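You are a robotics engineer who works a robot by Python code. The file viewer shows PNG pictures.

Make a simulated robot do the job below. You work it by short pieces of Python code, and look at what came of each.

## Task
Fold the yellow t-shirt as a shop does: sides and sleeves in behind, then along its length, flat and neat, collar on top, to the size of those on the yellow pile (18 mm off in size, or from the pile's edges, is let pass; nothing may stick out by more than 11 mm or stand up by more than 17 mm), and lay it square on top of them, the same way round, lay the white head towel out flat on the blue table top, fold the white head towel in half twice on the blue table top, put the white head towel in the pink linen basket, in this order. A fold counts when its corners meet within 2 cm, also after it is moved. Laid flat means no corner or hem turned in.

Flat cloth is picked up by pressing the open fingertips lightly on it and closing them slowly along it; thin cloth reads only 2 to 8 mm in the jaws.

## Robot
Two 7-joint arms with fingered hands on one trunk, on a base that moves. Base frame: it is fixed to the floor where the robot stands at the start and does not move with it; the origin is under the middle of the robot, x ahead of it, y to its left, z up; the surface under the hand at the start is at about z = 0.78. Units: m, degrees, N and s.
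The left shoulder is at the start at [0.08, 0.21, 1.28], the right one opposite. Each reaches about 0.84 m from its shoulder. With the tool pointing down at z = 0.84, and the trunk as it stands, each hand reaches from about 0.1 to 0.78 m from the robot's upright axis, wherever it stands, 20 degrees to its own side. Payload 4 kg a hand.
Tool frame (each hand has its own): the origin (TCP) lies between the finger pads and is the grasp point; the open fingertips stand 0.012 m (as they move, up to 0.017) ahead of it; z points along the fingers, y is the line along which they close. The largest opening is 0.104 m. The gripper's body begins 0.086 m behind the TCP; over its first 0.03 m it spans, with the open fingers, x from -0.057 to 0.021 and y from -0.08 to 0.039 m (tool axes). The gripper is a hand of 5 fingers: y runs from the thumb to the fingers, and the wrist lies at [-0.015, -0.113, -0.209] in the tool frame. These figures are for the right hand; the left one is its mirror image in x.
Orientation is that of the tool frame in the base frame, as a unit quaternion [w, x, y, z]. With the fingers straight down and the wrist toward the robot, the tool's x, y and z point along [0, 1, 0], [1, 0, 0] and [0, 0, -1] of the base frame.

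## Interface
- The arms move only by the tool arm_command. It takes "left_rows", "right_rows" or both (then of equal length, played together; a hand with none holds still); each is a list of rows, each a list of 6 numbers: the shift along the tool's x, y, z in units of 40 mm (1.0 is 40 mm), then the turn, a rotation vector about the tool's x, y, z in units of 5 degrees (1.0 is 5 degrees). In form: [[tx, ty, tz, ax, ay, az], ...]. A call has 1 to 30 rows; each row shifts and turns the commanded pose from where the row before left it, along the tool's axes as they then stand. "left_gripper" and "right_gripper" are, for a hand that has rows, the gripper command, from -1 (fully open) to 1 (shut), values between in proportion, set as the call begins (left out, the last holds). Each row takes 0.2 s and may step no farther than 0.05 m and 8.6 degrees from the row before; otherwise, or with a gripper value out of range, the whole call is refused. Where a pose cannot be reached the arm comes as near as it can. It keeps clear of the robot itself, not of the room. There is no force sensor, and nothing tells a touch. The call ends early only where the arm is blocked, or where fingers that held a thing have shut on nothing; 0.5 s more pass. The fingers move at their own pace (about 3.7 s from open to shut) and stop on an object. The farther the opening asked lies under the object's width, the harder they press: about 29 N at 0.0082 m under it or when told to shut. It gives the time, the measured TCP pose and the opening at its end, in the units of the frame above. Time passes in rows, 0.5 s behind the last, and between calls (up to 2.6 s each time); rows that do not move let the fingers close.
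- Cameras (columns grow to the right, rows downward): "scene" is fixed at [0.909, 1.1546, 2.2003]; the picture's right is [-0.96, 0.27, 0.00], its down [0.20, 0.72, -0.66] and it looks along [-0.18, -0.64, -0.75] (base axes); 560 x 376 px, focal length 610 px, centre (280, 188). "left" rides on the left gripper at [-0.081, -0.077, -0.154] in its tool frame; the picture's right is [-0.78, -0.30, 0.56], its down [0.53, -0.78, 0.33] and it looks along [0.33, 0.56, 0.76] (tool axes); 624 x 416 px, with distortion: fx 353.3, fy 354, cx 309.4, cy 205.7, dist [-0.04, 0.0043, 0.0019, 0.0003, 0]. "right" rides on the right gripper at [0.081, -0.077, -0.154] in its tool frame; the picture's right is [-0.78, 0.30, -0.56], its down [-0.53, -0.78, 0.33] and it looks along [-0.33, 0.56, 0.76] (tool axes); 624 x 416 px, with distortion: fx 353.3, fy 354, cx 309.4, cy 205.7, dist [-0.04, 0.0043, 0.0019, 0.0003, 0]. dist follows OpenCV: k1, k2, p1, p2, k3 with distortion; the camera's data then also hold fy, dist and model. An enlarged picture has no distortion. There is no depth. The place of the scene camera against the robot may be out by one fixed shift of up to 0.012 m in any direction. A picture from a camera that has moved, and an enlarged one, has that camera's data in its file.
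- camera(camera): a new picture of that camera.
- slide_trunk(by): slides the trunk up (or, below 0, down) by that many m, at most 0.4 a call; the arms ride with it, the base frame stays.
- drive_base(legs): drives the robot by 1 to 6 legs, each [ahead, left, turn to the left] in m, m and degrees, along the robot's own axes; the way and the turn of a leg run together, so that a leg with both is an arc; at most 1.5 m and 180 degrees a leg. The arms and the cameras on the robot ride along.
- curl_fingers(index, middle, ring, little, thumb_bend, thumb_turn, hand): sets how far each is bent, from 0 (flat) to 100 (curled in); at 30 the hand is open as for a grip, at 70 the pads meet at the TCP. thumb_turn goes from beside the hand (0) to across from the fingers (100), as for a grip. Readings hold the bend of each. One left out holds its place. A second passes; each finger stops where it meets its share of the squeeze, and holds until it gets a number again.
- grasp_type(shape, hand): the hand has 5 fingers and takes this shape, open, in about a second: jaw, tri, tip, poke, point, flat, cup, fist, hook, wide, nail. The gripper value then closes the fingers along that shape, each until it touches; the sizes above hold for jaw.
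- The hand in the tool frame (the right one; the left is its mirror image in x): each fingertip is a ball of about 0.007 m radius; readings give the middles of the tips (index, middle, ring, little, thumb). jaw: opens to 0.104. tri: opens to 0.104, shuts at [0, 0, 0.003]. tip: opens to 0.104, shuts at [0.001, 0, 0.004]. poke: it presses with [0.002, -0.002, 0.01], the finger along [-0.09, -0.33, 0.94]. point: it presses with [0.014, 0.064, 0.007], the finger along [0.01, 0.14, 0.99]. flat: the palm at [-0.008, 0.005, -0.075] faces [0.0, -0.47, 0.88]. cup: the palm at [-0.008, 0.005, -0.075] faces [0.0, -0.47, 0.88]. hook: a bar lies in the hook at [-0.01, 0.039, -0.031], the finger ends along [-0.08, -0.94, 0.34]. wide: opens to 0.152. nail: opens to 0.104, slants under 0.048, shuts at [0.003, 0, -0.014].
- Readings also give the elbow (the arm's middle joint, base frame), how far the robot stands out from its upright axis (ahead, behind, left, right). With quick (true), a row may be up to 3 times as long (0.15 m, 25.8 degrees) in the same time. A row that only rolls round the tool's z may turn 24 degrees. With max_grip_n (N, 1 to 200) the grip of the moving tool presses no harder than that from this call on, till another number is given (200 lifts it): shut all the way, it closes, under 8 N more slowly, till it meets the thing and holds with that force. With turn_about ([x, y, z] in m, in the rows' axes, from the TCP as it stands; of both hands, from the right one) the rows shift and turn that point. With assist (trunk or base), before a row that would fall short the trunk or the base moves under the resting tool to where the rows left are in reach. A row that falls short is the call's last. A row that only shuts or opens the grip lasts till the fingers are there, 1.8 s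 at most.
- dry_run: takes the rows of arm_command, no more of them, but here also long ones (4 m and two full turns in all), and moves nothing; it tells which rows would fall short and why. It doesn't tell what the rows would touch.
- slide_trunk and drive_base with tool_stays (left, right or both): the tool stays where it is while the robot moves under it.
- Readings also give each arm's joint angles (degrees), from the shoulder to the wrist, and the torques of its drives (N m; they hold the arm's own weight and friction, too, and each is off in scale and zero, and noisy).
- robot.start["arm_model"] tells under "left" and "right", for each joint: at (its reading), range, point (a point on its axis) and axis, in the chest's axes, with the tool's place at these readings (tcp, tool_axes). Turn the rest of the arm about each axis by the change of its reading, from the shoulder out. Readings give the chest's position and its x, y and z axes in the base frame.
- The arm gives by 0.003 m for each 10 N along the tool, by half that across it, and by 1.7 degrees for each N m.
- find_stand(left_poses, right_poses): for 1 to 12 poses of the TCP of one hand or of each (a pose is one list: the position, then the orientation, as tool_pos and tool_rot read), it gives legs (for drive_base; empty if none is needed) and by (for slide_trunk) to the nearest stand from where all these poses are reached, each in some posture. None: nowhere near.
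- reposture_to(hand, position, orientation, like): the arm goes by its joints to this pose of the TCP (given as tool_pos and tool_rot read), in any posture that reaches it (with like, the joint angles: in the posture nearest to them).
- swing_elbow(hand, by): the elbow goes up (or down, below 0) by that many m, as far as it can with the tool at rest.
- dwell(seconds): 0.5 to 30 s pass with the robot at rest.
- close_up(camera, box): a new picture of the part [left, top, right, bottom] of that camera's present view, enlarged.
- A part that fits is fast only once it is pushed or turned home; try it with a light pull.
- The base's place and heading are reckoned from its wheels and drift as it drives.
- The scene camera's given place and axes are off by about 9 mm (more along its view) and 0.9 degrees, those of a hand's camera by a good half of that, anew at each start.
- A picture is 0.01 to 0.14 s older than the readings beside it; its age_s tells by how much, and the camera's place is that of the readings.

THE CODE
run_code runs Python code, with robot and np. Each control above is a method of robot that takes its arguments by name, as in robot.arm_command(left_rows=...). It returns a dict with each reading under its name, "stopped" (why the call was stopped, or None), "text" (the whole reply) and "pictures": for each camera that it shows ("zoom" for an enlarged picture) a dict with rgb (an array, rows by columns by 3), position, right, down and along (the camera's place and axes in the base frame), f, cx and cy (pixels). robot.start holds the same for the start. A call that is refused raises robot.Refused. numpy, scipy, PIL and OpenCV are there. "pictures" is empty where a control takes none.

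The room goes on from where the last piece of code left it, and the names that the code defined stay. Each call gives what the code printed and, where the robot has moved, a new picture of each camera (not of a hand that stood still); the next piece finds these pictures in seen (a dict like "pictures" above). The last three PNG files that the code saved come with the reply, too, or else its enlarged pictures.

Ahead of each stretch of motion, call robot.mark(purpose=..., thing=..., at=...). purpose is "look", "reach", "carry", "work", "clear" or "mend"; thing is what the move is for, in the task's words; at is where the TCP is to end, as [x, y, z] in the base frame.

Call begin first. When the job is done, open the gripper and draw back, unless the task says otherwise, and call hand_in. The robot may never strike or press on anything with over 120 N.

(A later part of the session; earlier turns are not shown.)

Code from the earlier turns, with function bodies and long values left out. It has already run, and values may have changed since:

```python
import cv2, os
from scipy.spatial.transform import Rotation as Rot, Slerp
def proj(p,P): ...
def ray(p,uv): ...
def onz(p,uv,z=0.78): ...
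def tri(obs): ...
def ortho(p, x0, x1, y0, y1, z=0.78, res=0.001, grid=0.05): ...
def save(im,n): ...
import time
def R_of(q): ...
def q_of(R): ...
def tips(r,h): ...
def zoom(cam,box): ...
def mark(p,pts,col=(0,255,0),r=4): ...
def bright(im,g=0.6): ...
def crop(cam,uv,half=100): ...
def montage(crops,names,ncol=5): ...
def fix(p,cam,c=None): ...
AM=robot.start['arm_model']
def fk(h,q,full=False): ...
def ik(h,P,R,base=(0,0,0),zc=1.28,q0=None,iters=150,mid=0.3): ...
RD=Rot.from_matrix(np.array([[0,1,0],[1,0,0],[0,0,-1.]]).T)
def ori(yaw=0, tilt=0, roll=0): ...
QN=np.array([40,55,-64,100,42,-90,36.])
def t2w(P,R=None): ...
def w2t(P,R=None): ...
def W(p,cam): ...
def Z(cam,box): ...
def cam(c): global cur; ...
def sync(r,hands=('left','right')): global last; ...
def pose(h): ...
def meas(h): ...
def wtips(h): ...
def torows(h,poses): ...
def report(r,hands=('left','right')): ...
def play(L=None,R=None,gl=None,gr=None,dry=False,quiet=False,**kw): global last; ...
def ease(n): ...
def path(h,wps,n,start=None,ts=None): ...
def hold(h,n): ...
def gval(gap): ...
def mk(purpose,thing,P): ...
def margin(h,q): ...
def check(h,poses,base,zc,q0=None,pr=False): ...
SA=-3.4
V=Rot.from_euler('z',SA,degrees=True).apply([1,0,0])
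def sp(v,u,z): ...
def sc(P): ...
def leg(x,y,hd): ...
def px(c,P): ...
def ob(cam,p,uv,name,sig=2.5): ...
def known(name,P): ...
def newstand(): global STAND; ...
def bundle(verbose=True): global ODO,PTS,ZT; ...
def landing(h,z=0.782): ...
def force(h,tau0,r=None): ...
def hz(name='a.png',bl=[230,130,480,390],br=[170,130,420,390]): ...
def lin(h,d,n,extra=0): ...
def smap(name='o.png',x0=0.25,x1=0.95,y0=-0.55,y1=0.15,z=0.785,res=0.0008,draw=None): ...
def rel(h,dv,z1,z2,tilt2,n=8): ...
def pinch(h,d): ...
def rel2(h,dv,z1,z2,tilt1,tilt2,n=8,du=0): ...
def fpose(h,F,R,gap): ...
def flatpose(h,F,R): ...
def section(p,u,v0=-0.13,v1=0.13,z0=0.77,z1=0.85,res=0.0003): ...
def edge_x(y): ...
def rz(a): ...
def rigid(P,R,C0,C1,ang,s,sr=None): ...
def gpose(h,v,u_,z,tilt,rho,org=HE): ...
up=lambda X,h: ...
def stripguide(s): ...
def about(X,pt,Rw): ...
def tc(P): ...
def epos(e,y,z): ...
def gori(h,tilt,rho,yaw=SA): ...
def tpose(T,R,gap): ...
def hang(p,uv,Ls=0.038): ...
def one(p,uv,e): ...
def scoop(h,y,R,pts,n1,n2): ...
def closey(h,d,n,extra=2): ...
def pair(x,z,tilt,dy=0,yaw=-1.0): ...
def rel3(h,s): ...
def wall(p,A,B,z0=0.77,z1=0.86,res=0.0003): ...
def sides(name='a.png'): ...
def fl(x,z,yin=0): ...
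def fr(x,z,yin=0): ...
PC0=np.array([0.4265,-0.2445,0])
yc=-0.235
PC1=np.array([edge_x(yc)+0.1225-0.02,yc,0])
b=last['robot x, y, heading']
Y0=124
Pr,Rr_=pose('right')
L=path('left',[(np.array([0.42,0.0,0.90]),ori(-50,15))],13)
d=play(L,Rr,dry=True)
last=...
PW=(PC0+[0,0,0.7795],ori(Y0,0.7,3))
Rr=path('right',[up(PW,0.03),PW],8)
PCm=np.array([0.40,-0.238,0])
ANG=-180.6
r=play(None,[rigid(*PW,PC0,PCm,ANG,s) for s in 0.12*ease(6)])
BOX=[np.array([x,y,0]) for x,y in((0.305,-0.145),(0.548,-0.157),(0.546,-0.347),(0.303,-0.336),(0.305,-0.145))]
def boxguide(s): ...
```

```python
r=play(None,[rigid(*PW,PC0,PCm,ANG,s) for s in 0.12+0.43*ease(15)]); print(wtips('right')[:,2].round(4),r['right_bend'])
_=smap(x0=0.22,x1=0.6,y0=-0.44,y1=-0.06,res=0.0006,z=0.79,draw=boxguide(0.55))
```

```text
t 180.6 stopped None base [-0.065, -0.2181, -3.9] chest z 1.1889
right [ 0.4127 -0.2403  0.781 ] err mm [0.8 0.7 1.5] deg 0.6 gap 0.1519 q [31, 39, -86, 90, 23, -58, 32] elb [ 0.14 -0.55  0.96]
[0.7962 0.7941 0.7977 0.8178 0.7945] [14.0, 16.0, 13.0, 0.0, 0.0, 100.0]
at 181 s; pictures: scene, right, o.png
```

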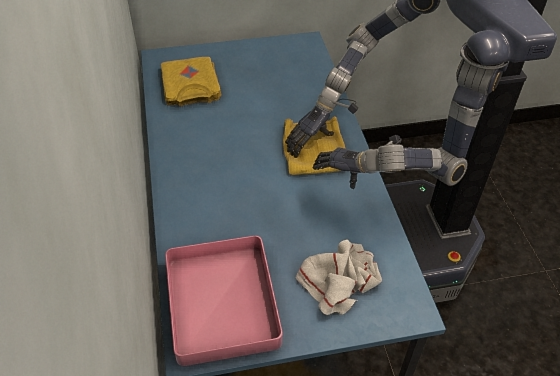

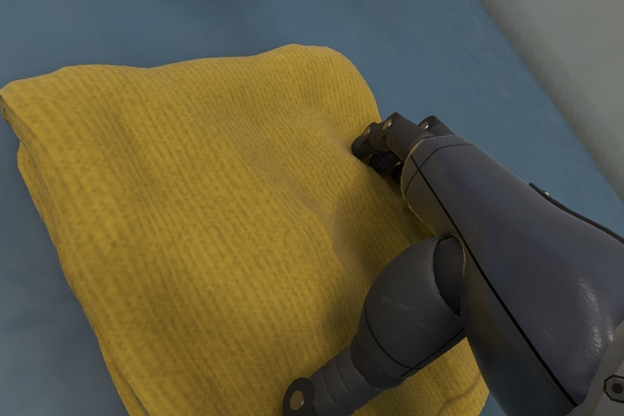

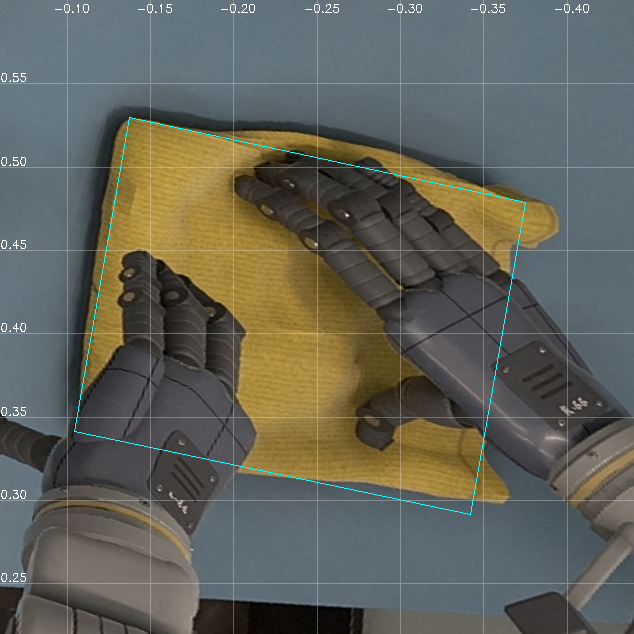

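```python
Rr=[rigid(*PW,PC0,PCm,ANG,s) for s in 0.55+0.45*ease(16)]
d=play(None,Rr,dry=True)
if d['text'].startswith('every'):
    r=play(None,Rr); print(wtips('right').round(4),r['right_bend'])
    _=smap(x0=0.2,x1=0.58,y0=-0.44,y1=-0.06,res=0.0006,z=0.79,draw=boxguide(1))
    zl=Z('left',[380,0,624,200]); save(bright(zl['rgb'],0.8),'a.png')
```

```text
every row is in reach
right fingertips at the last pose, as now bent (base frame): [[0.452, -0.301, 0.794], [0.439, -0.311, 0.792], [0.425, -0.321, 0.795], [0.406, -0.327, 0.815], [0.356, -0.167, 0.793]]
t 184.5 stopped None base [-0.065, -0.2181, -3.9] chest z 1.1891
right [ 0.4012 -0.2369  0.7812] err mm [1.2 1.1 1.7] deg 0.7 gap 0.1519 q [-12, 39, -57, 71, -5, -108, 111] elb [ 0.18 -0.42  0.95]
[[ 0.4514 -0.3019  0.7965]
 [ 0.4375 -0.3128  0.7944]
 [ 0.4228 -0.3217  0.798 ]
 [ 0.4047 -0.3275  0.818 ]
 [ 0.353  -0.1676  0.795 ]] [14.0, 16.0, 13.0, 0.0, 0.0, 100.0]
at 185 s; pictures: scene, right, o.png, a.png
```

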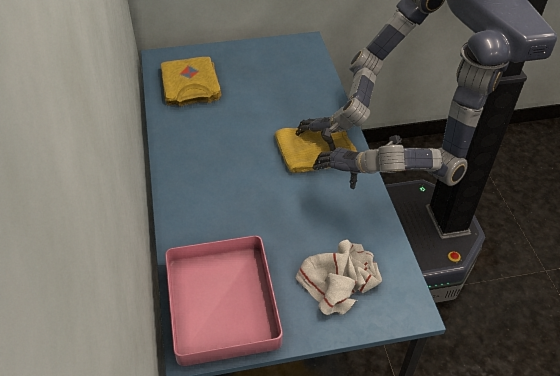

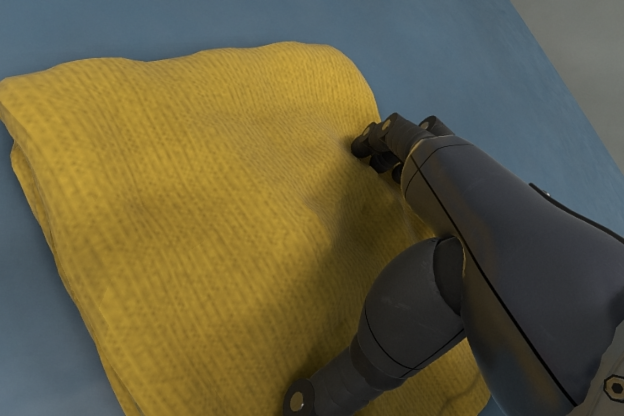

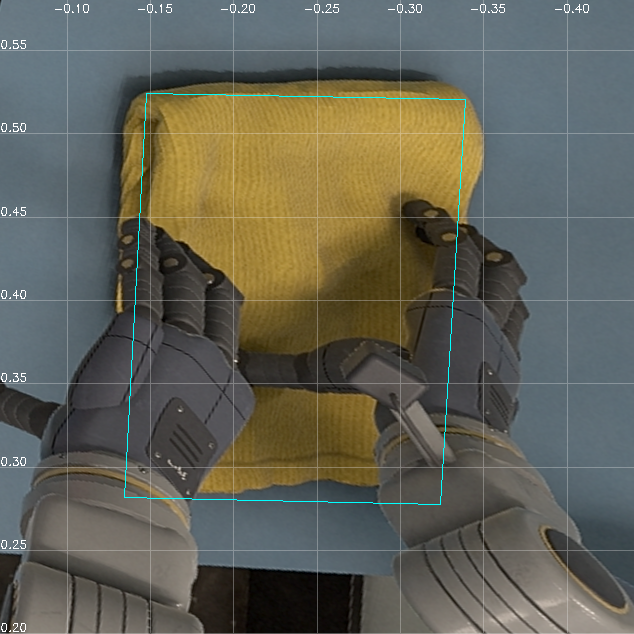

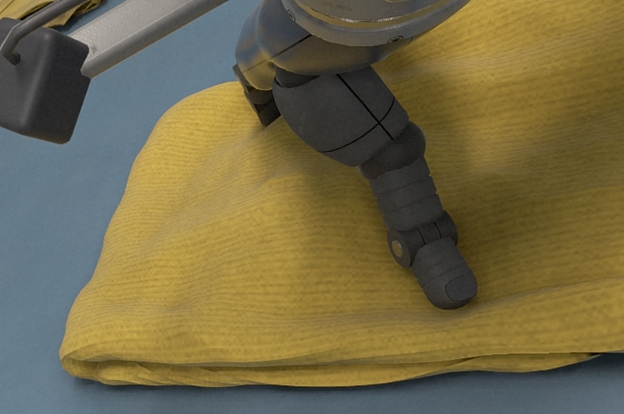

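```python
Pn=pose('right'); Cn=np.array([Pn[0][0],Pn[0][1],0]); Ce=Cn-0.105*V
Rr=[rigid(*Pn,Cn,Ce,-4,s) for s in ease(10)]
d=play(None,Rr,dry=True)
if d['text'].startswith('every'):
    mk('carry','yellow t-shirt: open end over the table edge',Rr[-1][0])
    r=play(None,Rr); print(wtips('right').round(4),r['right_bend'])
    _=smap(x0=0.12,x1=0.5,y0=-0.44,y1=-0.06,res=0.0006,z=0.79)
```

```text
every row is in reach
right fingertips at the last pose, as now bent (base frame): [[0.343, -0.298, 0.794], [0.329, -0.308, 0.792], [0.314, -0.316, 0.795], [0.294, -0.321, 0.815], [0.256, -0.157, 0.795]]
t 190.3 stopped None base [-0.065, -0.2181, -3.9] chest z 1.1889
right [ 0.2965 -0.2301  0.7812] err mm [1.3 1.7 1.7] deg 0.4 gap 0.1519 q [-42, 19, -20, 86, -32, -115, 106] elb [ 0.07 -0.39  0.9 ]
[[ 0.3421 -0.2991  0.7976]
 [ 0.3271 -0.3086  0.7942]
 [ 0.3117 -0.3164  0.7978]
 [ 0.2933 -0.3208  0.8179]
 [ 0.2531 -0.1569  0.7973]] [14.0, 16.0, 13.0, 0.0, 0.0, 100.0]
at 190 s; pictures: scene, right, o.png
```

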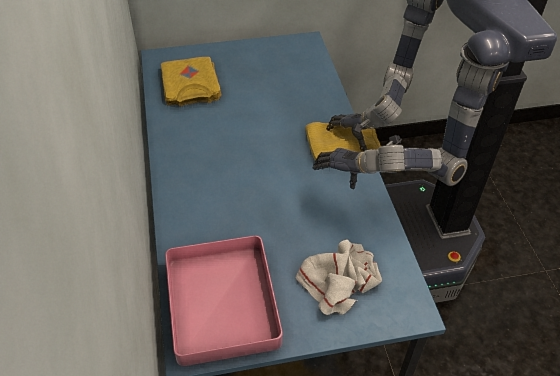

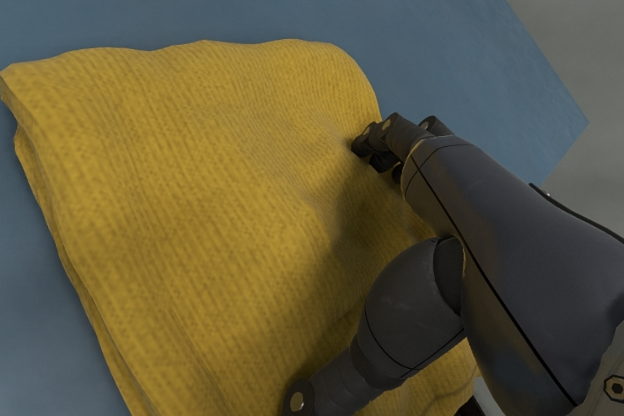

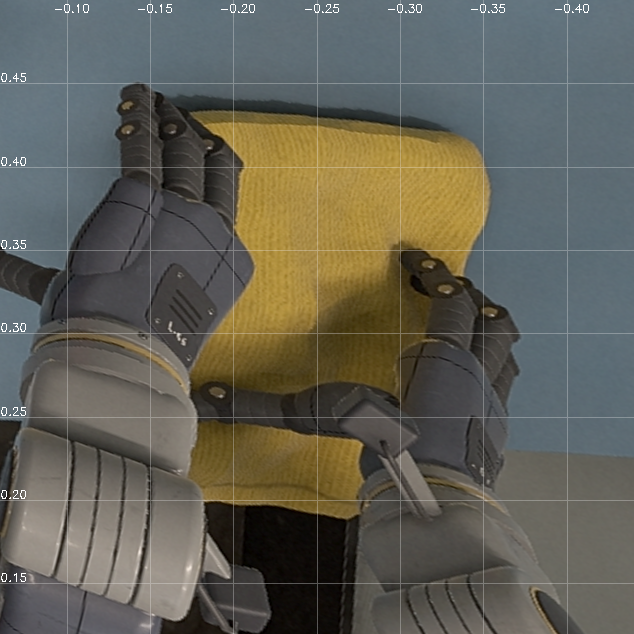

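```python
mk('reach','yellow t-shirt: open end at the table edge',epos(-0.07,-0.16,0.86))
Pr,Rr_=pose('right')
Rr=path('right',[(Pr+[0,0,0.045],Rr_),(np.array([0.46,-0.34,0.89]),ori(SA+5,15))],12)
L=path('left',[(np.array([0.48,-0.13,0.90]),ori(SA-12,15))],12)
d=play(L,Rr,dry=True)
if d['text'].startswith('every'):
    r=play(L,Rr,gval(0.085),None)
    last=robot.grasp_type(shape='jaw',hand='right')
    r=robot.drive_base(legs=[leg(-0.425,-0.20,SA)]); sync(r); newstand(); report(r)
    _=smap(x0=0.12,x1=0.5,y0=-0.44,y1=-0.06,res=0.0006,z=0.79)
```

```text
every row is in reach
left fingertips at the last pose, as now bent (base frame): [[0.537, -0.148, 0.912], [0.542, -0.132, 0.911], [0.546, -0.115, 0.915], [0.542, -0.099, 0.932], [0.428, -0.112, 0.882]]
right fingertips at the last pose, as now bent (base frame): [[0.539, -0.329, 0.925], [0.54, -0.346, 0.923], [0.54, -0.363, 0.927], [0.53, -0.382, 0.946], [0.377, -0.34, 0.884]]
t 193.4 stopped None base [-0.065, -0.2181, -3.9] chest z 1.189
left [ 0.4805 -0.1301  0.8995] err mm [ 0.5 -0.1 -0.5] deg 0.3 gap 0.0833 q [20, 18, -33, 107, 7, -70, 6] elb [0.1  0.02 0.9 ]
right [ 0.4611 -0.3392  0.89  ] err mm [1.1 0.8 0. ] deg 0.3 gap 0.1516 q [-39, 16, 25, 106, -12, -68, 5] elb [ 0.05 -0.38  0.9 ]
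t 197.1 stopped None base [-0.4232, -0.203, -2.9] chest z 1.189
left [ 0.1242 -0.1031  0.8997] err mm [0. 0. 0.] deg 0.0 gap 0.0833 q [20, 18, -33, 107, 7, -70, 6] elb [-0.26  0.04  0.9 ]
right [ 0.1077 -0.3136  0.89  ] err mm [0. 0. 0.] deg 0.0 gap 0.0988 q [-39, 16, 25, 106, -12, -68, 5] elb [-0.3  -0.37  0.9 ]
at 197 s; pictures: scene, right, left, o.png
```

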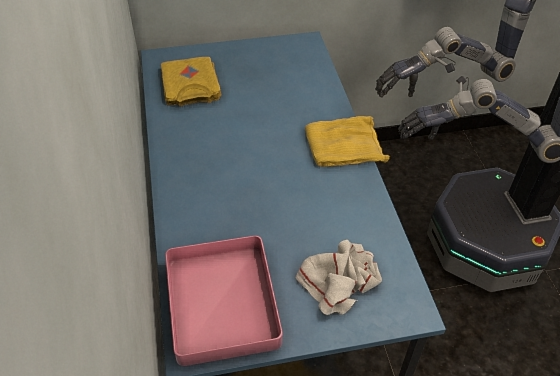

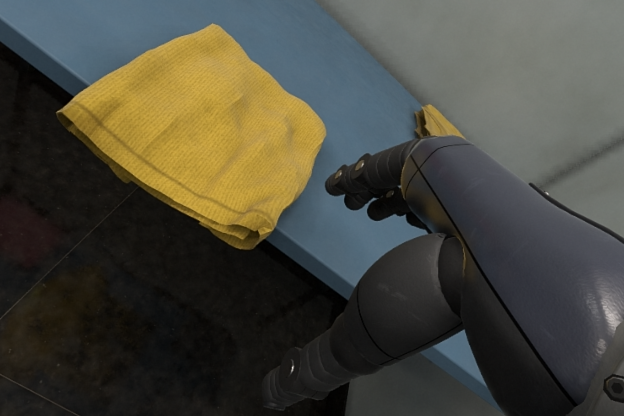

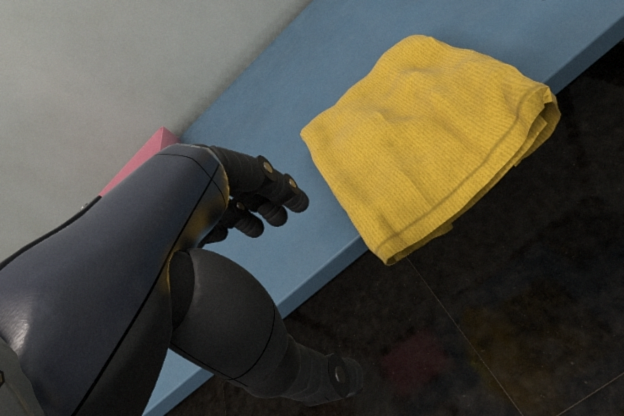

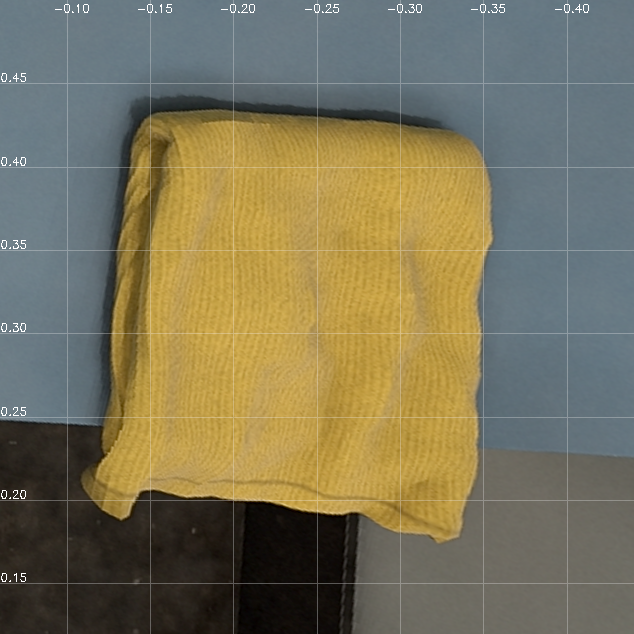

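```python
for c in('scene','left','right'): cam(c)
zp=Z('scene',[145,48,238,111]); save(ortho(zp,0.62,0.90,-0.85,-0.51,z=0.819,res=0.0005),'p2.png')
za=Z('scene',[410,130,560,310]); save(cv2.resize(bright(za['rgb'],0.45),None,fx=1.8,fy=1.8,interpolation=cv2.INTER_CUBIC),'a.png')
def bfk(h,Q):
    m=AM[h]; n=len(Q); R=np.tile(np.eye(3),(n,1,1)); t=np.zeros((n,3)); ax=np.zeros((n,7,3)); pt=np.zeros((n,7,3))
    for i in range(7):
        a=np.array(m['axis'][i]); a=a/np.linalg.norm(a); p=np.array(m['point'][i]); K=np.array([[0,-a[2],a[1]],[a[2],0,-a[0]],[-a[1],a[0],0]])
        ax[:,i]=R@a; pt[:,i]=R@p+t; th=np.radians(Q[:,i]-m['at'][i])[:,None,None]
        Ri=np.eye(3)+np.sin(th)*K+(1-np.cos(th))*(K@K)
        t=np.einsum('nij,nj->ni',R,p-Ri@p)+t; R=R@Ri
    return R@np.array(m['tcp'])+t,R@np.array(m['tool_axes']).T,ax,pt
def bik(h,Pc,Rc,Q,iters=60,mid=0.3):
    rg=np.array(AM[h]['range']); Q=Q.copy(); I6=1e-4*np.eye(6)
    for it in range(iters+1):
        p,T,ax,pt=bfk(h,Q); ev=Rot.from_matrix(Rc@T.transpose(0,2,1)).as_rotvec()
        e=np.concatenate([Pc-p,0.2*ev],1)
        if it==iters: break
        J=np.concatenate([np.cross(ax,p[:,None]-pt),0.2*ax],2).transpose(0,2,1)
        c=(Q-rg.mean(1))/(0.5*(rg[:,1]-rg[:,0])); w=np.clip(1-c**8,0.03,1)
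        JW=J*w[:,None,:]; Jp=JW.transpose(0,2,1)@np.linalg.inv(JW@J.transpose(0,2,1)+I6)
        g=-mid*c**7*(it<iters-10)
        dq=np.einsum('nij,nj->ni',Jp,e-np.einsum('nij,nj->ni',J,g))+g
        dq*=np.minimum(1,0.2/np.abs(dq).max(1,keepdims=True).clip(1e-9))
        Q=np.clip(Q+np.degrees(dq),rg[:,0]+1,rg[:,1]-1)
    return Q,np.linalg.norm(e,axis=1),np.minimum(Q-rg[:,0],rg[:,1]-Q).min(1),pt
def tochest(P,R,B): # B: n x 4 (x,y,heading,zc)
    Bz=Rot.from_euler('z',B[:,2:3],degrees=True)
    return Bz.inv().apply(np.asarray(P)-B[:,[0,1,3]]),(Bz.inv()*R).as_matrix()
print('ok')
```

```text
ok
at 197 s; pictures: p2.png, a.png
```

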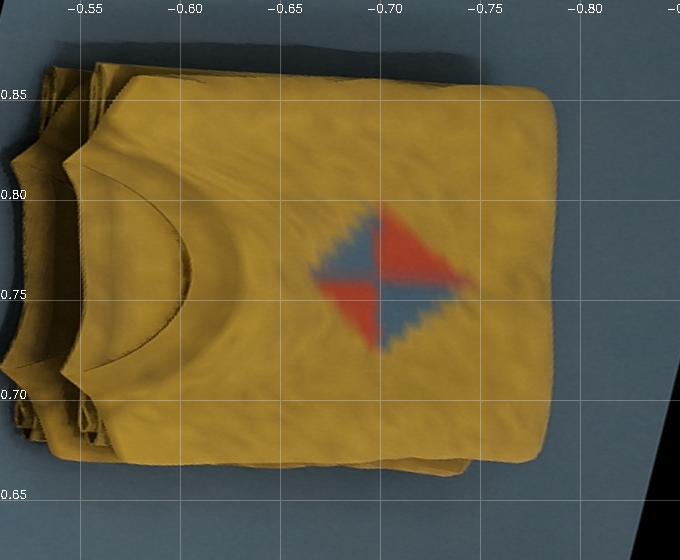

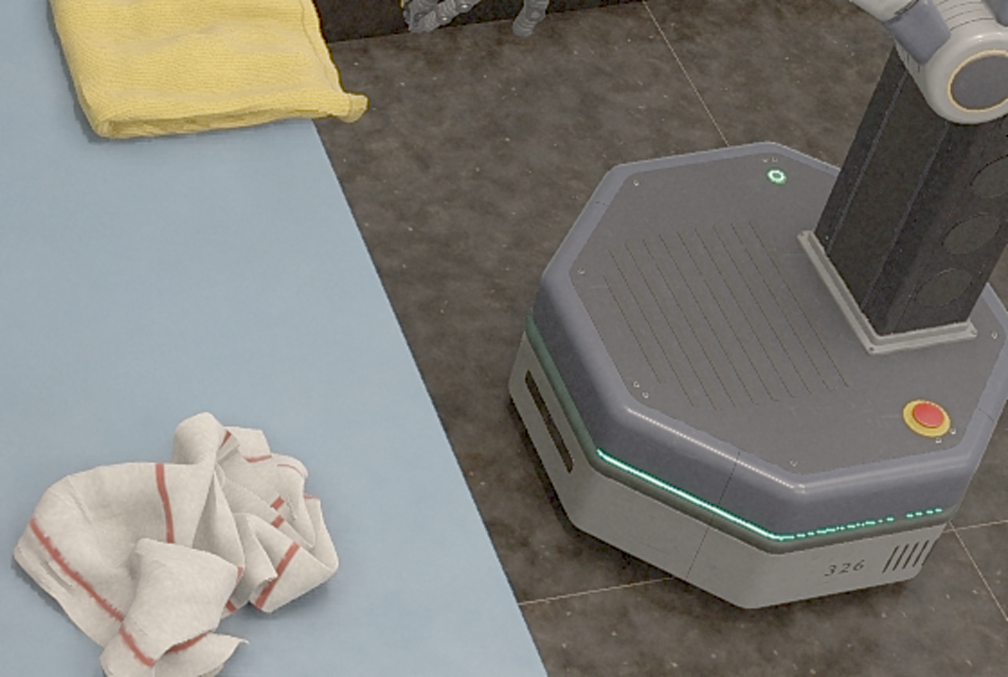

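```python
print(last['time'])
b=last['robot x, y, heading']; bw=t2w([b[0],b[1],0])
for z in(0.2,0.23):
    print(z,[rz(-b[2]).apply(onz(za,np.array(uv)/1.8,z)-bw)[:2].round(3).tolist() for uv in[(812,232),(877,333),(968,322),(527,325),(598,452),(778,538),(945,510)]])
def pairpose(h,M,yaw,tilt,rho,half=0.07):
    s=1 if h=='left' else -1
    return (np.array(M)+s*half*rz(yaw).apply([0,1,0]),ori(yaw,tilt,-s*rho))
WP=[((0.760,-0.770,1.045),-15),((0.762,-0.69,0.99),-30),((0.764,-0.62,0.915),-48),((0.765,-0.60,0.87),-55),((0.765,-0.54,0.90),-45)]
import itertools
Bs=np.array([[x,y,hd,zc] for x in(0.12,0.18,0.24) for y in(-0.42,-0.50,-0.58) for hd in(-20,-5,10,25) for zc in(1.15,1.25,1.35)],float)
rng=np.random.default_rng(0)
def survey(h,rho,K=10):
    rg=np.array(AM[h]['range']); B=np.repeat(Bs,K,0); Q=rg[:,0]+(rg[:,1]-rg[:,0])*(0.1+0.8*rng.random((len(B),7)))
    score=np.full(len(B),999.); Qs=[]
    for i,(M,tl) in enumerate(WP):
        Pc,Rc=tochest(*pairpose(h,M,88.3,tl,rho),B); Q,e,m,pt=bik(h,Pc,Rc,Q,80 if i==0 else 40); Qs.append(Q)
        score=np.minimum(score,np.where(e<0.002,m,-1000*e))
    return score.reshape(-1,K),np.array(Qs).transpose(1,0,2).reshape(len(Bs),K,len(WP),7)
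t=time.time(); RES={}
for h,rho in(('left',25),('left',45),('right',15),('right',-10)):
    RES[h,rho]=survey(h,rho); print(h,rho,(RES[h,rho][0].max(1)>5).sum(),round(time.time()-t))
for rl,rr in((25,15),(45,-10),(45,15)):
    s=np.minimum(RES['left',rl][0].max(1),RES['right',rr][0].max(1))
    for i in np.argsort(-s)[:6]:
        kl=RES['left',rl][0][i].argmax(); kr=RES['right',rr][0][i].argmax()
        print(rl,rr,Bs[i],round(s[i]),RES['left',rl][1][i,kl,[0,3]].round(0).astype(int).tolist(),RES['right',rr][1][i,kr,[0,3]].round(0).astype(int).tolist())
```

```text
197.1
0.2 [[-0.106, -0.132], [-0.109, 0.026], [-0.218, 0.031], [0.277, -0.064], [0.266, 0.12], [0.124, 0.263], [-0.066, 0.265]]
0.23 [[-0.085, -0.108], [-0.088, 0.047], [-0.196, 0.052], [0.291, -0.042], [0.281, 0.139], [0.141, 0.28], [-0.046, 0.282]]
left 25 33 2
left 45 39 3
right 15 9 5
right -10 36 7
25 15 [ 0.24 -0.58 25.    1.25] 5 [[-81, 89, 73, 7, 76, 94, -33], [-86, 77, 113, 77, 124, 54, -107]] [[10, 105, 115, 57, 75, 101, 62], [-10, 73, 94, 20, 80, 89, 119]]
25 15 [ 0.24 -0.58 25.    1.15] -19 [[-77, 100, -104, 3, -107, 103, -35], [-4, 81, -97, 86, -112, 61, -4]] [[63, 108, -97, 52, -46, 100, 117], [17, 88, -110, 34, -78, 98, 144]]
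25 15 [ 0.24 -0.58 25.    1.35] -68 [[-77, 80, 69, 3, 80, 86, -25], [-82, 64, 116, 62, 132, 45, -107]] [[63, 83, -97, 55, -67, 86, 112], [-3, 64, -91, 3, -97, 80, 126]]
25 15 [ 0.24 -0.58 10.    1.15] -70 [[-82, 97, 76, 30, -113, -101, 135], [-86, 80, 99, 99, -56, -73, 78]] [[34, 106, -103, 35, -45, 103, 113], [-19, 83, -96, 3, -94, 100, 124]]
25 15 [ 0.24 -0.5  10.    1.25] -87 [[-67, 93, 57, 3, -86, -97, 163], [-87, 39, 66, 81, -25, -75, 118]] [[41, 95, -103, 34, -53, 98, 102], [-10, 73, -95, 3, -96, 90, 121]]
25 15 [ 0.24 -0.5  10.    1.15] -104 [[-65, 101, 71, 3, -99, -105, 161], [-92, 72, 89, 89, -54, -74, 98]] [[38, 104, -101, 27, 130, -109, -77], [-1, 84, -100, 16, 89, -100, -51]]
45 -10 [ 0.24 -0.58 10.    1.25] 18 [[-88, 70, 46, 44, -88, -94, 151], [-83, 13, 44, 94, -18, -69, 151]] [[53, 87, -81, 73, 99, -80, -64], [-4, 73, -92, 32, 65, -83, -45]]
45 -10 [ 0.24 -0.58 10.    1.15] 16 [[-89, 82, 51, 43, -100, -97, 143], [-84, 26, 47, 104, -24, -85, 139]] [[51, 97, -74, 68, 106, -89, -62], [0, 86, -100, 43, 78, -90, -42]]
45 -10 [ 0.24 -0.58 25.    1.15] 16 [[-91, 85, 40, 27, -87, -97, 148], [-82, 31, 36, 93, -22, -82, 137]] [[77, 97, -72, 79, 108, -90, -61], [26, 89, -104, 64, 81, -90, -32]]
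45 -10 [ 0.24 -0.5  -5.    1.25] 13 [[-78, 82, 76, 26, 60, 92, -13], [-94, 75, 121, 93, 130, 29, -77]] [[33, 87, -79, 52, 101, -84, -79], [-19, 73, -87, 18, 63, -78, -59]]
45 -10 [ 0.24 -0.5  -5.    1.15] 10 [[-78, 95, 86, 25, 46, 97, -19], [-93, 94, 118, 104, 114, 30, -79]] [[31, 100, -80, 47, -69, 91, 101], [-12, 86, -100, 32, -102, 87, 125]]
45 -10 [ 0.24 -0.58 25.    1.25] 8 [[-90, 74, 34, 27, 102, 92, -25], [-99, 31, 64, 83, 154, 61, -49]] [[79, 85, -80, 84, 99, -81, -63], [24, 73, -100, 56, 66, -85, -33]]
45 15 [ 0.24 -0.58 25.    1.15] 15 [[-91, 85, 40, 27, -87, -97, 148], [-82, 31, 36, 93, -22, -82, 137]] [[63, 108, -97, 52, -46, 100, 117], [17, 88, -110, 34, -78, 98, 144]]
45 15 [ 0.24 -0.58 25.    1.25] 8 [[-90, 74, 34, 27, 102, 92, -25], [-99, 31, 64, 83, 154, 61, -49]] [[10, 105, 115, 57, 75, 101, 62], [-10, 73, 94, 20, 80, 89, 119]]
45 15 [ 0.24 -0.5  10.    1.25] -43 [[-74, 87, -131, 5, 87, -93, -171], [-11, 69, -111, 82, 32, -65, -131]] [[41, 95, -103, 34, -53, 98, 102], [-10, 73, -95, 3, -96, 90, 121]]
45 15 [ 0.24 -0.5  10.    1.15] -48 [[-74, 97, 46, 3, -90, -101, 170], [-89, 35, 47, 92, -35, -81, 146]] [[38, 104, -101, 27, 130, -109, -77], [-1, 84, -100, 16, 89, -100, -51]]
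45 15 [ 0.18 -0.58 25.    1.15] -62 [[-77, 96, 45, 3, 90, 92, -21], [-93, 70, 88, 79, 127, 57, -75]] [[25, 109, 127, 24, -112, -112, -96], [6, 84, 83, 3, -93, -100, -52]]
45 15 [ 0.24 -0.58 25.    1.35] -68 [[-90, 76, 91, 15, 46, 77, -10], [-95, 59, 117, 66, 143, 26, -93]] [[63, 83, -97, 55, -67, 86, 112], [-3, 64, -91, 3, -97, 80, 126]]
at 197 s; pictures: none, as the robot has not moved
```

```python
WP=[((0.760,-0.770,1.045),12),((0.762,-0.69,0.99),30),((0.764,-0.62,0.915),48),((0.765,-0.60,0.86),55),((0.765,-0.53,0.88),50)]
Bs=np.array([[x,y,hd,zc] for x in(0.12,0.18,0.24) for y in(-0.30,-0.38,-0.46) for hd in(-60,-45,-30,-15) for zc in(1.15,1.25)],float)
def survey(h,rho,K=6,yaw=-91.7):
    rg=np.array(AM[h]['range']); B=np.repeat(Bs,K,0); Q=QN+rng.normal(0,25,(len(B),7)); Q=np.clip(Q,rg[:,0]+5,rg[:,1]-5)
    score=np.full(len(B),999.); Qs=[]
    for i,(M,tl) in enumerate(WP):
        Pc,Rc=tochest(*pairpose(h,M,yaw,tl,rho),B); Q,e,m,pt=bik(h,Pc,Rc,Q,80 if i==0 else 40); Qs.append(Q)
        score=np.minimum(score,np.where(e<0.002,m,-1000*e))
    return score.reshape(-1,K),np.array(Qs).transpose(1,0,2).reshape(len(Bs),K,len(WP),7)
RES={}
for h,rho in(('left',22),('left',5),('right',22),('right',40)): RES[h,rho]=survey(h,rho)
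for rl,rr in((22,22),(5,40)):
    s=np.minimum(RES['left',rl][0].max(1),RES['right',rr][0].max(1))
    for i in np.argsort(-s)[:6]:
        kl=RES['left',rl][0][i].argmax(); kr=RES['right',rr][0][i].argmax()
        print(rl,rr,Bs[i],round(s[i]),RES['left',rl][1][i,kl,[0,3]].round(0).astype(int).tolist(),RES['right',rr][1][i,kr,[0,3]].round(0).astype(int).tolist())
pl=cam('left'); pr=cam('right')
for n,a_,b_ in[('hemL',(388,264),(57,113)),('hemR',(559,115),(250,248)),('foldL',(301,133),(213,25))]:
    X_,e=tri([(pl,a_),(pr,b_)]); print(n,tc(X_).round(4),np.round(e,4))
ed=[[edge_x(y),y,0.779] for y in np.arange(-0.44,-0.03,0.04)]
save(np.vstack([bright(mark(pl,ed,r=1),0.7),bright(mark(pr,ed,r=1),0.7)]),'a.png')
```

```text
22 22 [  0.24  -0.38 -45.     1.15] 10 [[13, 91, -36, 12, 87, -84, -46], [40, 48, -24, 29, 111, -93, -92]] [[-61, 66, 36, 73, -74, -83, 60], [-74, 49, 18, 25, -107, -96, 118]]
22 22 [  0.24  -0.3  -60.     1.15] 9 [[25, 90, -29, 11, 80, -83, -44], [52, 44, -21, 35, 109, -90, -90]] [[-29, 76, -37, 50, -8, -91, 85], [-67, 55, -23, 16, -74, -89, 123]]
22 22 [  0.24  -0.46 -30.     1.15] -12 [[-1, 95, -37, 3, 89, -87, -54], [25, 57, -22, 11, 110, -100, -100]] [[-72, 69, 51, 87, -94, -81, 61], [-76, 52, 40, 25, -122, -104, 120]]
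22 22 [  0.24  -0.38 -60.     1.15] -47 [[45, 83, -51, 41, 101, -83, -33], [68, 42, -35, 41, 116, -95, -89]] [[-52, 68, -1, 56, -44, -92, 75], [-79, 64, -3, 3, -89, -94, 130]]
22 22 [  0.24  -0.46 -45.     1.15] -97 [[32, 84, -53, 40, 105, -85, -36], [55, 47, -39, 34, 120, -98, -92]] [[-16, 108, -103, 72, 61, -101, 134], [-78, 63, -98, 3, 12, -104, 129]]
22 22 [  0.24  -0.38 -45.     1.25] -100 [[13, 80, -28, 13, 79, -79, -53], [33, 57, -10, 3, 98, -97, -119]] [[-53, 50, 21, 73, -59, -84, 73], [-68, 59, 8, 3, -96, -97, 145]]
5 40 [  0.24  -0.3  -60.     1.15] 31 [[35, 85, -53, 42, 87, -70, -32], [58, 30, -23, 59, 104, -75, -91]] [[-25, 62, -30, 68, -15, -80, 90], [-56, 39, -33, 41, -81, -80, 128]]
5 40 [  0.24  -0.38 -45.     1.15] 23 [[24, 85, -52, 43, 88, -72, -34], [48, 33, -26, 55, 107, -78, -92]] [[-38, 49, -3, 88, -41, -89, 79], [-66, 33, -5, 47, -96, -87, 123]]
5 40 [  0.24  -0.38 -60.     1.15] 20 [[51, 82, -58, 61, 93, -71, -27], [70, 27, -23, 63, 102, -86, -89]] [[-40, 57, -19, 74, -29, -86, 89], [-71, 43, -21, 33, -85, -86, 129]]
5 40 [  0.24  -0.46 -45.     1.15] 16 [[39, 82, -57, 60, 94, -74, -30], [63, 32, -34, 58, 110, -86, -91]] [[-66, 51, 23, 88, -63, -83, 76], [-78, 43, 2, 32, -99, -94, 127]]
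5 40 [  0.24  -0.46 -30.     1.15] 16 [[13, 87, -57, 39, 97, -72, -40], [35, 39, -26, 47, 109, -83, -95]] [[-67, 49, 36, 101, -71, -81, 70], [-76, 34, 17, 46, -107, -95, 122]]
5 40 [  0.18  -0.38 -45.     1.15] 10 [[12, 91, -17, 12, 60, -77, -54], [38, 46, -9, 33, 100, -85, -99]] [[-35, 57, -9, 72, -38, -85, 87], [-63, 49, -12, 22, -91, -87, 133]]
hemL [-0.0567 -0.1286  0.7947] [0.0012 0.0012]
hemR [-0.0534 -0.3015  0.7972] [0.0005 0.0005]
foldL [ 0.162  -0.1482  0.8226] [0.0003 0.0003]
at 197 s; pictures: a.png
```

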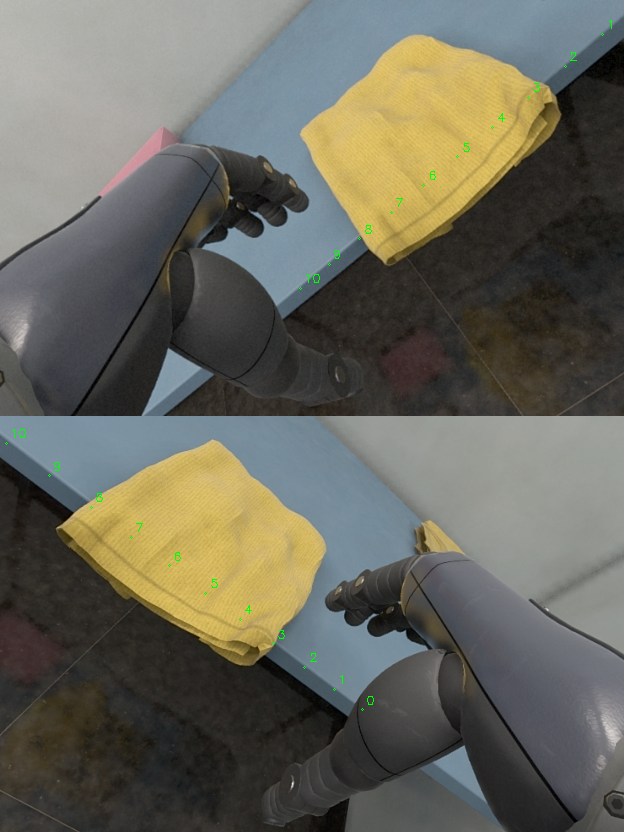

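```python
COL=np.array([[-0.058,0.078,0],[-0.058,-0.078,0],[-0.168,0.078,0],[-0.168,-0.078,0]])
def maxx(y,hd,clear=0.02):
    c=rz(hd).apply(COL); return min(edge_x(y+k[1])-k[0] for k in c)-clear
def segd(a,b_,c,d,n=8):
    s=np.linspace(0,1,n)[None,:,None]; A=a[:,None]+(b_-a)[:,None]*s; C=c[:,None]+(d-c)[:,None]*s
    return np.linalg.norm(A[:,:,None]-C[:,None],axis=-1).min((1,2))
def survey(h,rho,WP,yaw,Bs,K=8):
    rg=np.array(AM[h]['range']); B=np.repeat(Bs,K,0); Q=rg[:,0]+(rg[:,1]-rg[:,0])*(0.1+0.8*rng.random((len(B),7))); Q[:,5]=-np.abs(Q[:,5])
    score=np.full(len(B),999.); Qs=[]
    for i,(M,tl) in enumerate(WP):
        Pc,Rc=tochest(*pairpose(h,M,yaw,tl,rho),B); Q,e,m,pt=bik(h,Pc,Rc,Q,80 if i==0 else 40); Qs.append(Q)
        score=np.minimum(score,np.where((e<0.002)&(Q[:,5]<0),m,-1000*e-1))
    return score.reshape(-1,K),np.array(Qs).transpose(1,0,2).reshape(len(Bs),K,len(WP),7)
def best(WP,yaw,Bs,pairs,top=4):
    RES={}
    for rl,rr in pairs:
        for h,rho in(('left',rl),('right',rr)):
            if (h,rho) not in RES: RES[h,rho]=survey(h,rho,WP,yaw,Bs)
        s=np.minimum(RES['left',rl][0].max(1),RES['right',rr][0].max(1))
        for i in np.argsort(-s)[:top]:
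            kl=RES['left',rl][0][i].argmax(); kr=RES['right',rr][0][i].argmax()
            print(rl,rr,Bs[i].round(2),round(s[i]),RES['left',rl][1][i,kl,[0,3]].round(0).astype(int).tolist(),RES['right',rr][1][i,kr,[0,3]].round(0).astype(int).tolist())
WPd=[((0.760,-0.770,1.045),-35),((0.762,-0.69,0.99),-40),((0.764,-0.62,0.915),-48),((0.765,-0.60,0.87),-55),((0.765,-0.55,0.90),-50)]
Bd=np.array([[maxx(y,hd),y,hd,zc] for y in(-0.44,-0.48,-0.52) for hd in(-10,0,10,20,30) for zc in(1.17,1.25,1.33)],float)
print('direct'); best(WPd,88.3,Bd,[(25,15),(35,5),(45,-5),(55,-20)])
WPn=[((0.760,-0.770,1.045),30),((0.762,-0.69,0.99),38),((0.764,-0.62,0.915),48),((0.765,-0.60,0.86),52),((0.765,-0.55,0.88),50)]
Bn=np.array([[maxx(y,hd),y,hd,zc] for y in(-0.28,-0.36,-0.44,-0.52) for hd in(-55,-40,-25,-10) for zc in(1.08,1.15,1.22)],float)
print('natural'); best(WPn,-91.7,Bn,[(15,25),(5,40),(-10,50)])
```

```text
direct
25 15 [ 0.24 -0.48 10.    1.17] 9 [[-73, 95, 57, 13, -77, -93, 153], [-89, 56, 72, 84, -40, -81, 111]] [[34, 105, -107, 32, 117, -106, -72], [1, 82, -99, 16, 86, -98, -53]]
25 15 [ 0.22 -0.52 20.    1.17] 7 [[-74, 96, 49, 9, -67, -91, 149], [-86, 57, 67, 77, -36, -81, 107]] [[46, 106, -105, 40, 117, -104, -66], [12, 83, -101, 22, 90, -98, -48]]
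25 15 [ 0.22 -0.52 20.    1.25] -5 [[-79, 88, 70, 16, -87, -82, 147], [-86, 52, 75, 69, -34, -69, 105]] [[5, 98, 103, 44, -108, -99, -108], [0, 73, 81, 3, -92, -90, -58]]
25 15 [ 0.25 -0.44  0.    1.17] -13 [[-70, 96, 63, 14, -84, -94, 158], [-93, 62, 82, 89, -48, -75, 113]] [[19, 103, -109, 18, 115, -109, -81], [-13, 81, -93, 3, 80, -97, -62]]
35 5 [ 0.22 -0.52 20.    1.25] 18 [[-83, 82, 51, 24, -74, -82, 154], [-82, 35, 46, 73, -21, -69, 132]] [[55, 96, -95, 58, 102, -92, -63], [15, 73, -96, 30, 75, -88, -46]]
35 5 [ 0.22 -0.52 20.    1.17] 16 [[-82, 90, 46, 21, -72, -89, 153], [-83, 42, 46, 81, -26, -81, 128]] [[54, 106, -94, 54, 109, -99, -65], [19, 85, -103, 40, 86, -93, -43]]
35 5 [ 0.23 -0.52 10.    1.17] 16 [[-86, 87, 60, 40, -87, -89, 146], [-84, 36, 51, 92, -26, -84, 131]] [[39, 105, -95, 49, 108, -99, -65], [2, 83, -99, 27, 84, -94, -48]]
35 5 [ 0.25 -0.48  0.    1.17] 15 [[-83, 88, 63, 40, -91, -91, 152], [-88, 34, 55, 97, -30, -85, 139]] [[27, 105, -97, 40, 108, -100, -71], [-8, 82, -97, 22, 81, -93, -54]]
45 -5 [ 0.25 -0.52  0.    1.17] 19 [[-40, 105, -107, 55, 78, -96, -153], [4, 81, -111, 103, 39, -75, -124]] [[30, 103, -88, 55, 100, -95, -65], [-9, 83, -97, 32, 76, -90, -50]]
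45 -5 [ 0.25 -0.48  0.    1.25] 19 [[-49, 94, -109, 41, 72, -90, -153], [-4, 66, -111, 88, 28, -72, -125]] [[36, 94, -90, 59, 93, -88, -68], [-5, 73, -92, 31, 66, -83, -51]]
45 -5 [ 0.23 -0.52 10.    1.17] 16 [[-89, 83, 55, 42, -88, -87, 156], [-88, 31, 48, 93, -31, -79, 146]] [[46, 103, -87, 62, 101, -94, -64], [8, 84, -100, 44, 78, -90, -44]]
45 -5 [ 0.25 -0.52  0.    1.25] 16 [[-40, 96, -109, 56, 72, -91, -148], [5, 66, -114, 94, 25, -72, -126]] [[-28, 95, 92, 59, -91, -89, -123], [-35, 71, 77, 20, -89, -78, -73]]
55 -20 [ 0.25 -0.48  0.    1.33] 27 [[-56, 80, -104, 29, 55, -88, -145], [-11, 48, -105, 70, 9, -73, -119]] [[42, 65, -68, 75, 56, -87, -76], [0, 58, -83, 40, 40, -72, -52]]
55 -20 [ 0.25 -0.52  0.    1.33] 25 [[-46, 82, -109, 47, 57, -90, -137], [1, 46, -109, 77, 4, -73, -122]] [[-35, 75, 82, 75, -61, -83, -139], [-43, 56, 67, 31, -75, -62, -82]]
55 -20 [ 0.23 -0.52 10.    1.33] 25 [[-58, 81, -106, 33, 55, -84, -147], [-13, 51, -106, 68, 10, -65, -124]] [[55, 77, -86, 81, 70, -77, -65], [8, 59, -87, 43, 43, -73, -47]]
55 -20 [ 0.23 -0.52 10.    1.25] 23 [[-56, 91, -109, 40, 63, -90, -149], [-11, 63, -109, 82, 21, -73, -124]] [[55, 90, -85, 81, 82, -80, -64], [13, 70, -95, 55, 54, -80, -43]]
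natural
15 25 [  0.2   -0.44 -40.     1.08] 7 [[21, 86, -32, 28, 97, -80, -50], [44, 52, -28, 40, 111, -90, -82]] [[-68, 70, 35, 67, -97, -77, 68], [-74, 59, 22, 23, -110, -98, 114]]
15 25 [  0.23  -0.44 -25.     1.15] 3 [[-7, 90, 71, 5, -3, -79, -70], [10, 60, 45, 12, 46, -97, -102]] [[-61, 50, 34, 90, -90, -81, 66], [-75, 45, 38, 39, -116, -98, 117]]
15 25 [  0.22  -0.52 -25.     1.08] 1 [[11, 87, -37, 28, 103, -82, -52], [32, 56, -31, 34, 115, -94, -85]] [[-72, 66, 38, 81, -106, -85, 67], [-78, 59, 44, 29, -126, -105, 114]]
15 25 [  0.21  -0.36 -40.     1.15] -13 [[7, 90, -33, 3, 100, -73, -68], [28, 55, -13, 18, 102, -87, -98]] [[-44, 54, 8, 72, -68, -83, 72], [-66, 48, 15, 28, -102, -91, 119]]
5 40 [  0.18  -0.36 -55.     1.08] 29 [[32, 80, -20, 40, 77, -76, -46], [56, 43, -19, 54, 101, -82, -81]] [[-69, 71, 41, 60, -88, -52, 74], [-69, 51, -4, 33, -94, -78, 121]]
5 40 [  0.21  -0.36 -40.     1.15] 28 [[1, 78, 19, 30, 41, -75, -61], [23, 43, 8, 39, 85, -83, -94]] [[-58, 48, 31, 84, -73, -60, 72], [-63, 35, 4, 45, -99, -82, 124]]
5 40 [  0.21  -0.36 -40.     1.08] 24 [[-3, 89, 40, 26, 19, -80, -60], [21, 44, 10, 52, 81, -85, -82]] [[-57, 58, 30, 83, -73, -64, 63], [-64, 35, 5, 58, -98, -80, 111]]
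5 40 [  0.2   -0.44 -40.     1.08] 22 [[27, 82, -41, 45, 97, -70, -45], [48, 44, -27, 55, 106, -82, -82]] [[-75, 64, 44, 81, -93, -60, 70], [-73, 44, 7, 45, -100, -88, 115]]
-10 50 [  0.18  -0.28 -55.     1.08] 40 [[17, 78, -6, 42, 48, -65, -47], [34, 34, 3, 67, 82, -66, -84]] [[-40, 60, 4, 64, -49, -53, 78], [-52, 40, -17, 49, -90, -64, 125]]
-10 50 [  0.18  -0.36 -55.     1.08] 37 [[45, 81, -50, 59, 87, -55, -37], [61, 33, -24, 71, 98, -67, -83]] [[-45, 58, -4, 68, -52, -63, 85], [-61, 44, -20, 43, -87, -74, 126]]
-10 50 [  0.21  -0.36 -40.     1.08] 35 [[14, 79, -30, 48, 69, -61, -41], [35, 34, -18, 69, 93, -63, -83]] [[-60, 53, 36, 90, -67, -53, 64], [-60, 29, 1, 65, -99, -73, 118]]
-10 50 [  0.21  -0.36 -40.     1.15] 33 [[12, 68, -24, 51, 63, -59, -47], [29, 31, -9, 59, 94, -65, -97]] [[-73, 53, 60, 89, -78, -35, 69], [-60, 29, 0, 52, -102, -75, 131]]
at 197 s; pictures: none, as the robot has not moved
```

```python
def relpose(X,B): # planned world pose + planned stand -> world pose at the present stand
    b=last['robot x, y, heading']; zc=last['chest position'][2]
    Pc=rz(-B[2]).apply(X[0]-np.array([B[0],B[1],B[3]])); Rc=rz(-B[2])*X[1]
    return t2w(rz(b[2]).apply(Pc)+np.array([b[0],b[1],zc]),rz(b[2])*Rc)
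def dry(L,R):
    a={}
    if L: a['left_rows']=torows('left',L)[0]
    if R: a['right_rows']=torows('right',R)[0]
    t=robot.dry_run(**a)['text']; return ' | '.join(l[:330] for l in t.split('\n') if 'fingertips' not in l)
def laytest(B,rl,rr,WP,yaw=88.3):
    M0=np.array([B[0],B[1],0])+rz(B[2]).apply([0.47,-0.03,1.08]); M1=np.array(WP[0][0])+[0,0,0.035]
    seq=[(M0,B[2],5),(0.5*(M0+M1),0.5*(B[2]+yaw),-12),(M1,yaw,WP[0][1])]+[(M,yaw,tl) for M,tl in WP]
    return dry([relpose(pairpose('left',M,yw,tl,rl),B) for M,yw,tl in seq],[relpose(pairpose('right',M,yw,tl,rr),B) for M,yw,tl in seq])
t=time.time()
for B,rl,rr in[((0.25,-0.50,0,1.25),45,-5),((0.23,-0.52,10,1.25),45,-5),((0.22,-0.52,20,1.25),35,5),((0.25,-0.50,0,1.33),55,-20),((0.23,-0.52,10,1.17),35,5)]:
    print(B,rl,rr,laytest(B,rl,rr,WPd),round(time.time()-t))
```

```text
(0.25, -0.5, 0, 1.25) 45 -5 left hand would fall short: row 3, 4, 5 (row 3: the arm would meet the other arm; short by 0.023 m and 7.0 degrees; another posture of the arm reaches the last pose; with assist the robot looks for a place from which the rows are in reach) | right hand would fall short: row 3 (row 3: the arm would meet the other arm; short by 0.01 m and 6.0 degrees; another posture of the arm reaches the last pose; with assist the robot looks for a place from which the rows are in reach) 1
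(0.23, -0.52, 10, 1.25) 45 -5 left hand would fall short: row 3, 4, 5 (row 3: the arm would meet the other arm; short by 0.031 m and 7.0 degrees; another posture of the arm reaches the last pose; with assist the robot looks for a place from which the rows are in reach) | right hand would fall short: row 3 (row 3: the arm would meet the other arm; short by 0.011 m and 4.0 degrees; another posture of the arm reaches the last pose; with assist the robot looks for a place from which the rows are in reach) 2
(0.22, -0.52, 20, 1.25) 35 5 left hand would fall short: row 3, 4, 5 (row 3: the arm would meet the other arm; short by 0.035 m and 6.0 degrees; the last pose is in reach with the trunk moved by 0.1 m; with assist the robot looks for a place from which the rows are in reach) | right hand would fall short: row 3 (row 3: the arm would meet the other arm; short by 0.012 m and 3.0 degrees; another posture of the arm reaches the last pose; with assist the robot looks for a place from which the rows are in reach) 3
(0.25, -0.5, 0, 1.33) 55 -20 left hand would fall short: row 3, 4, 5, 6 (row 3: the arm would meet the other arm; short by 0.125 m and 37.0 degrees; another posture of the arm reaches the last pose; with assist the robot looks for a place from which the rows are in reach) 3
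(0.23, -0.52, 10, 1.17) 35 5 left hand would fall short: row 4 (row 4: the arm would meet the other arm; short by 0.028 m and 0.0 degrees; the last pose is in reach with the trunk moved by 0.05 m; with assist the robot looks for a place from which the rows are in reach) | right hand would fall short: row 3, 4 (row 3: the arm would meet the other arm; short by 0.009 m and 3.0 degrees; another posture of the arm reaches the last pose; with assist the robot looks for a place from which the rows are in reach) 4
at 197 s; pictures: scene
```

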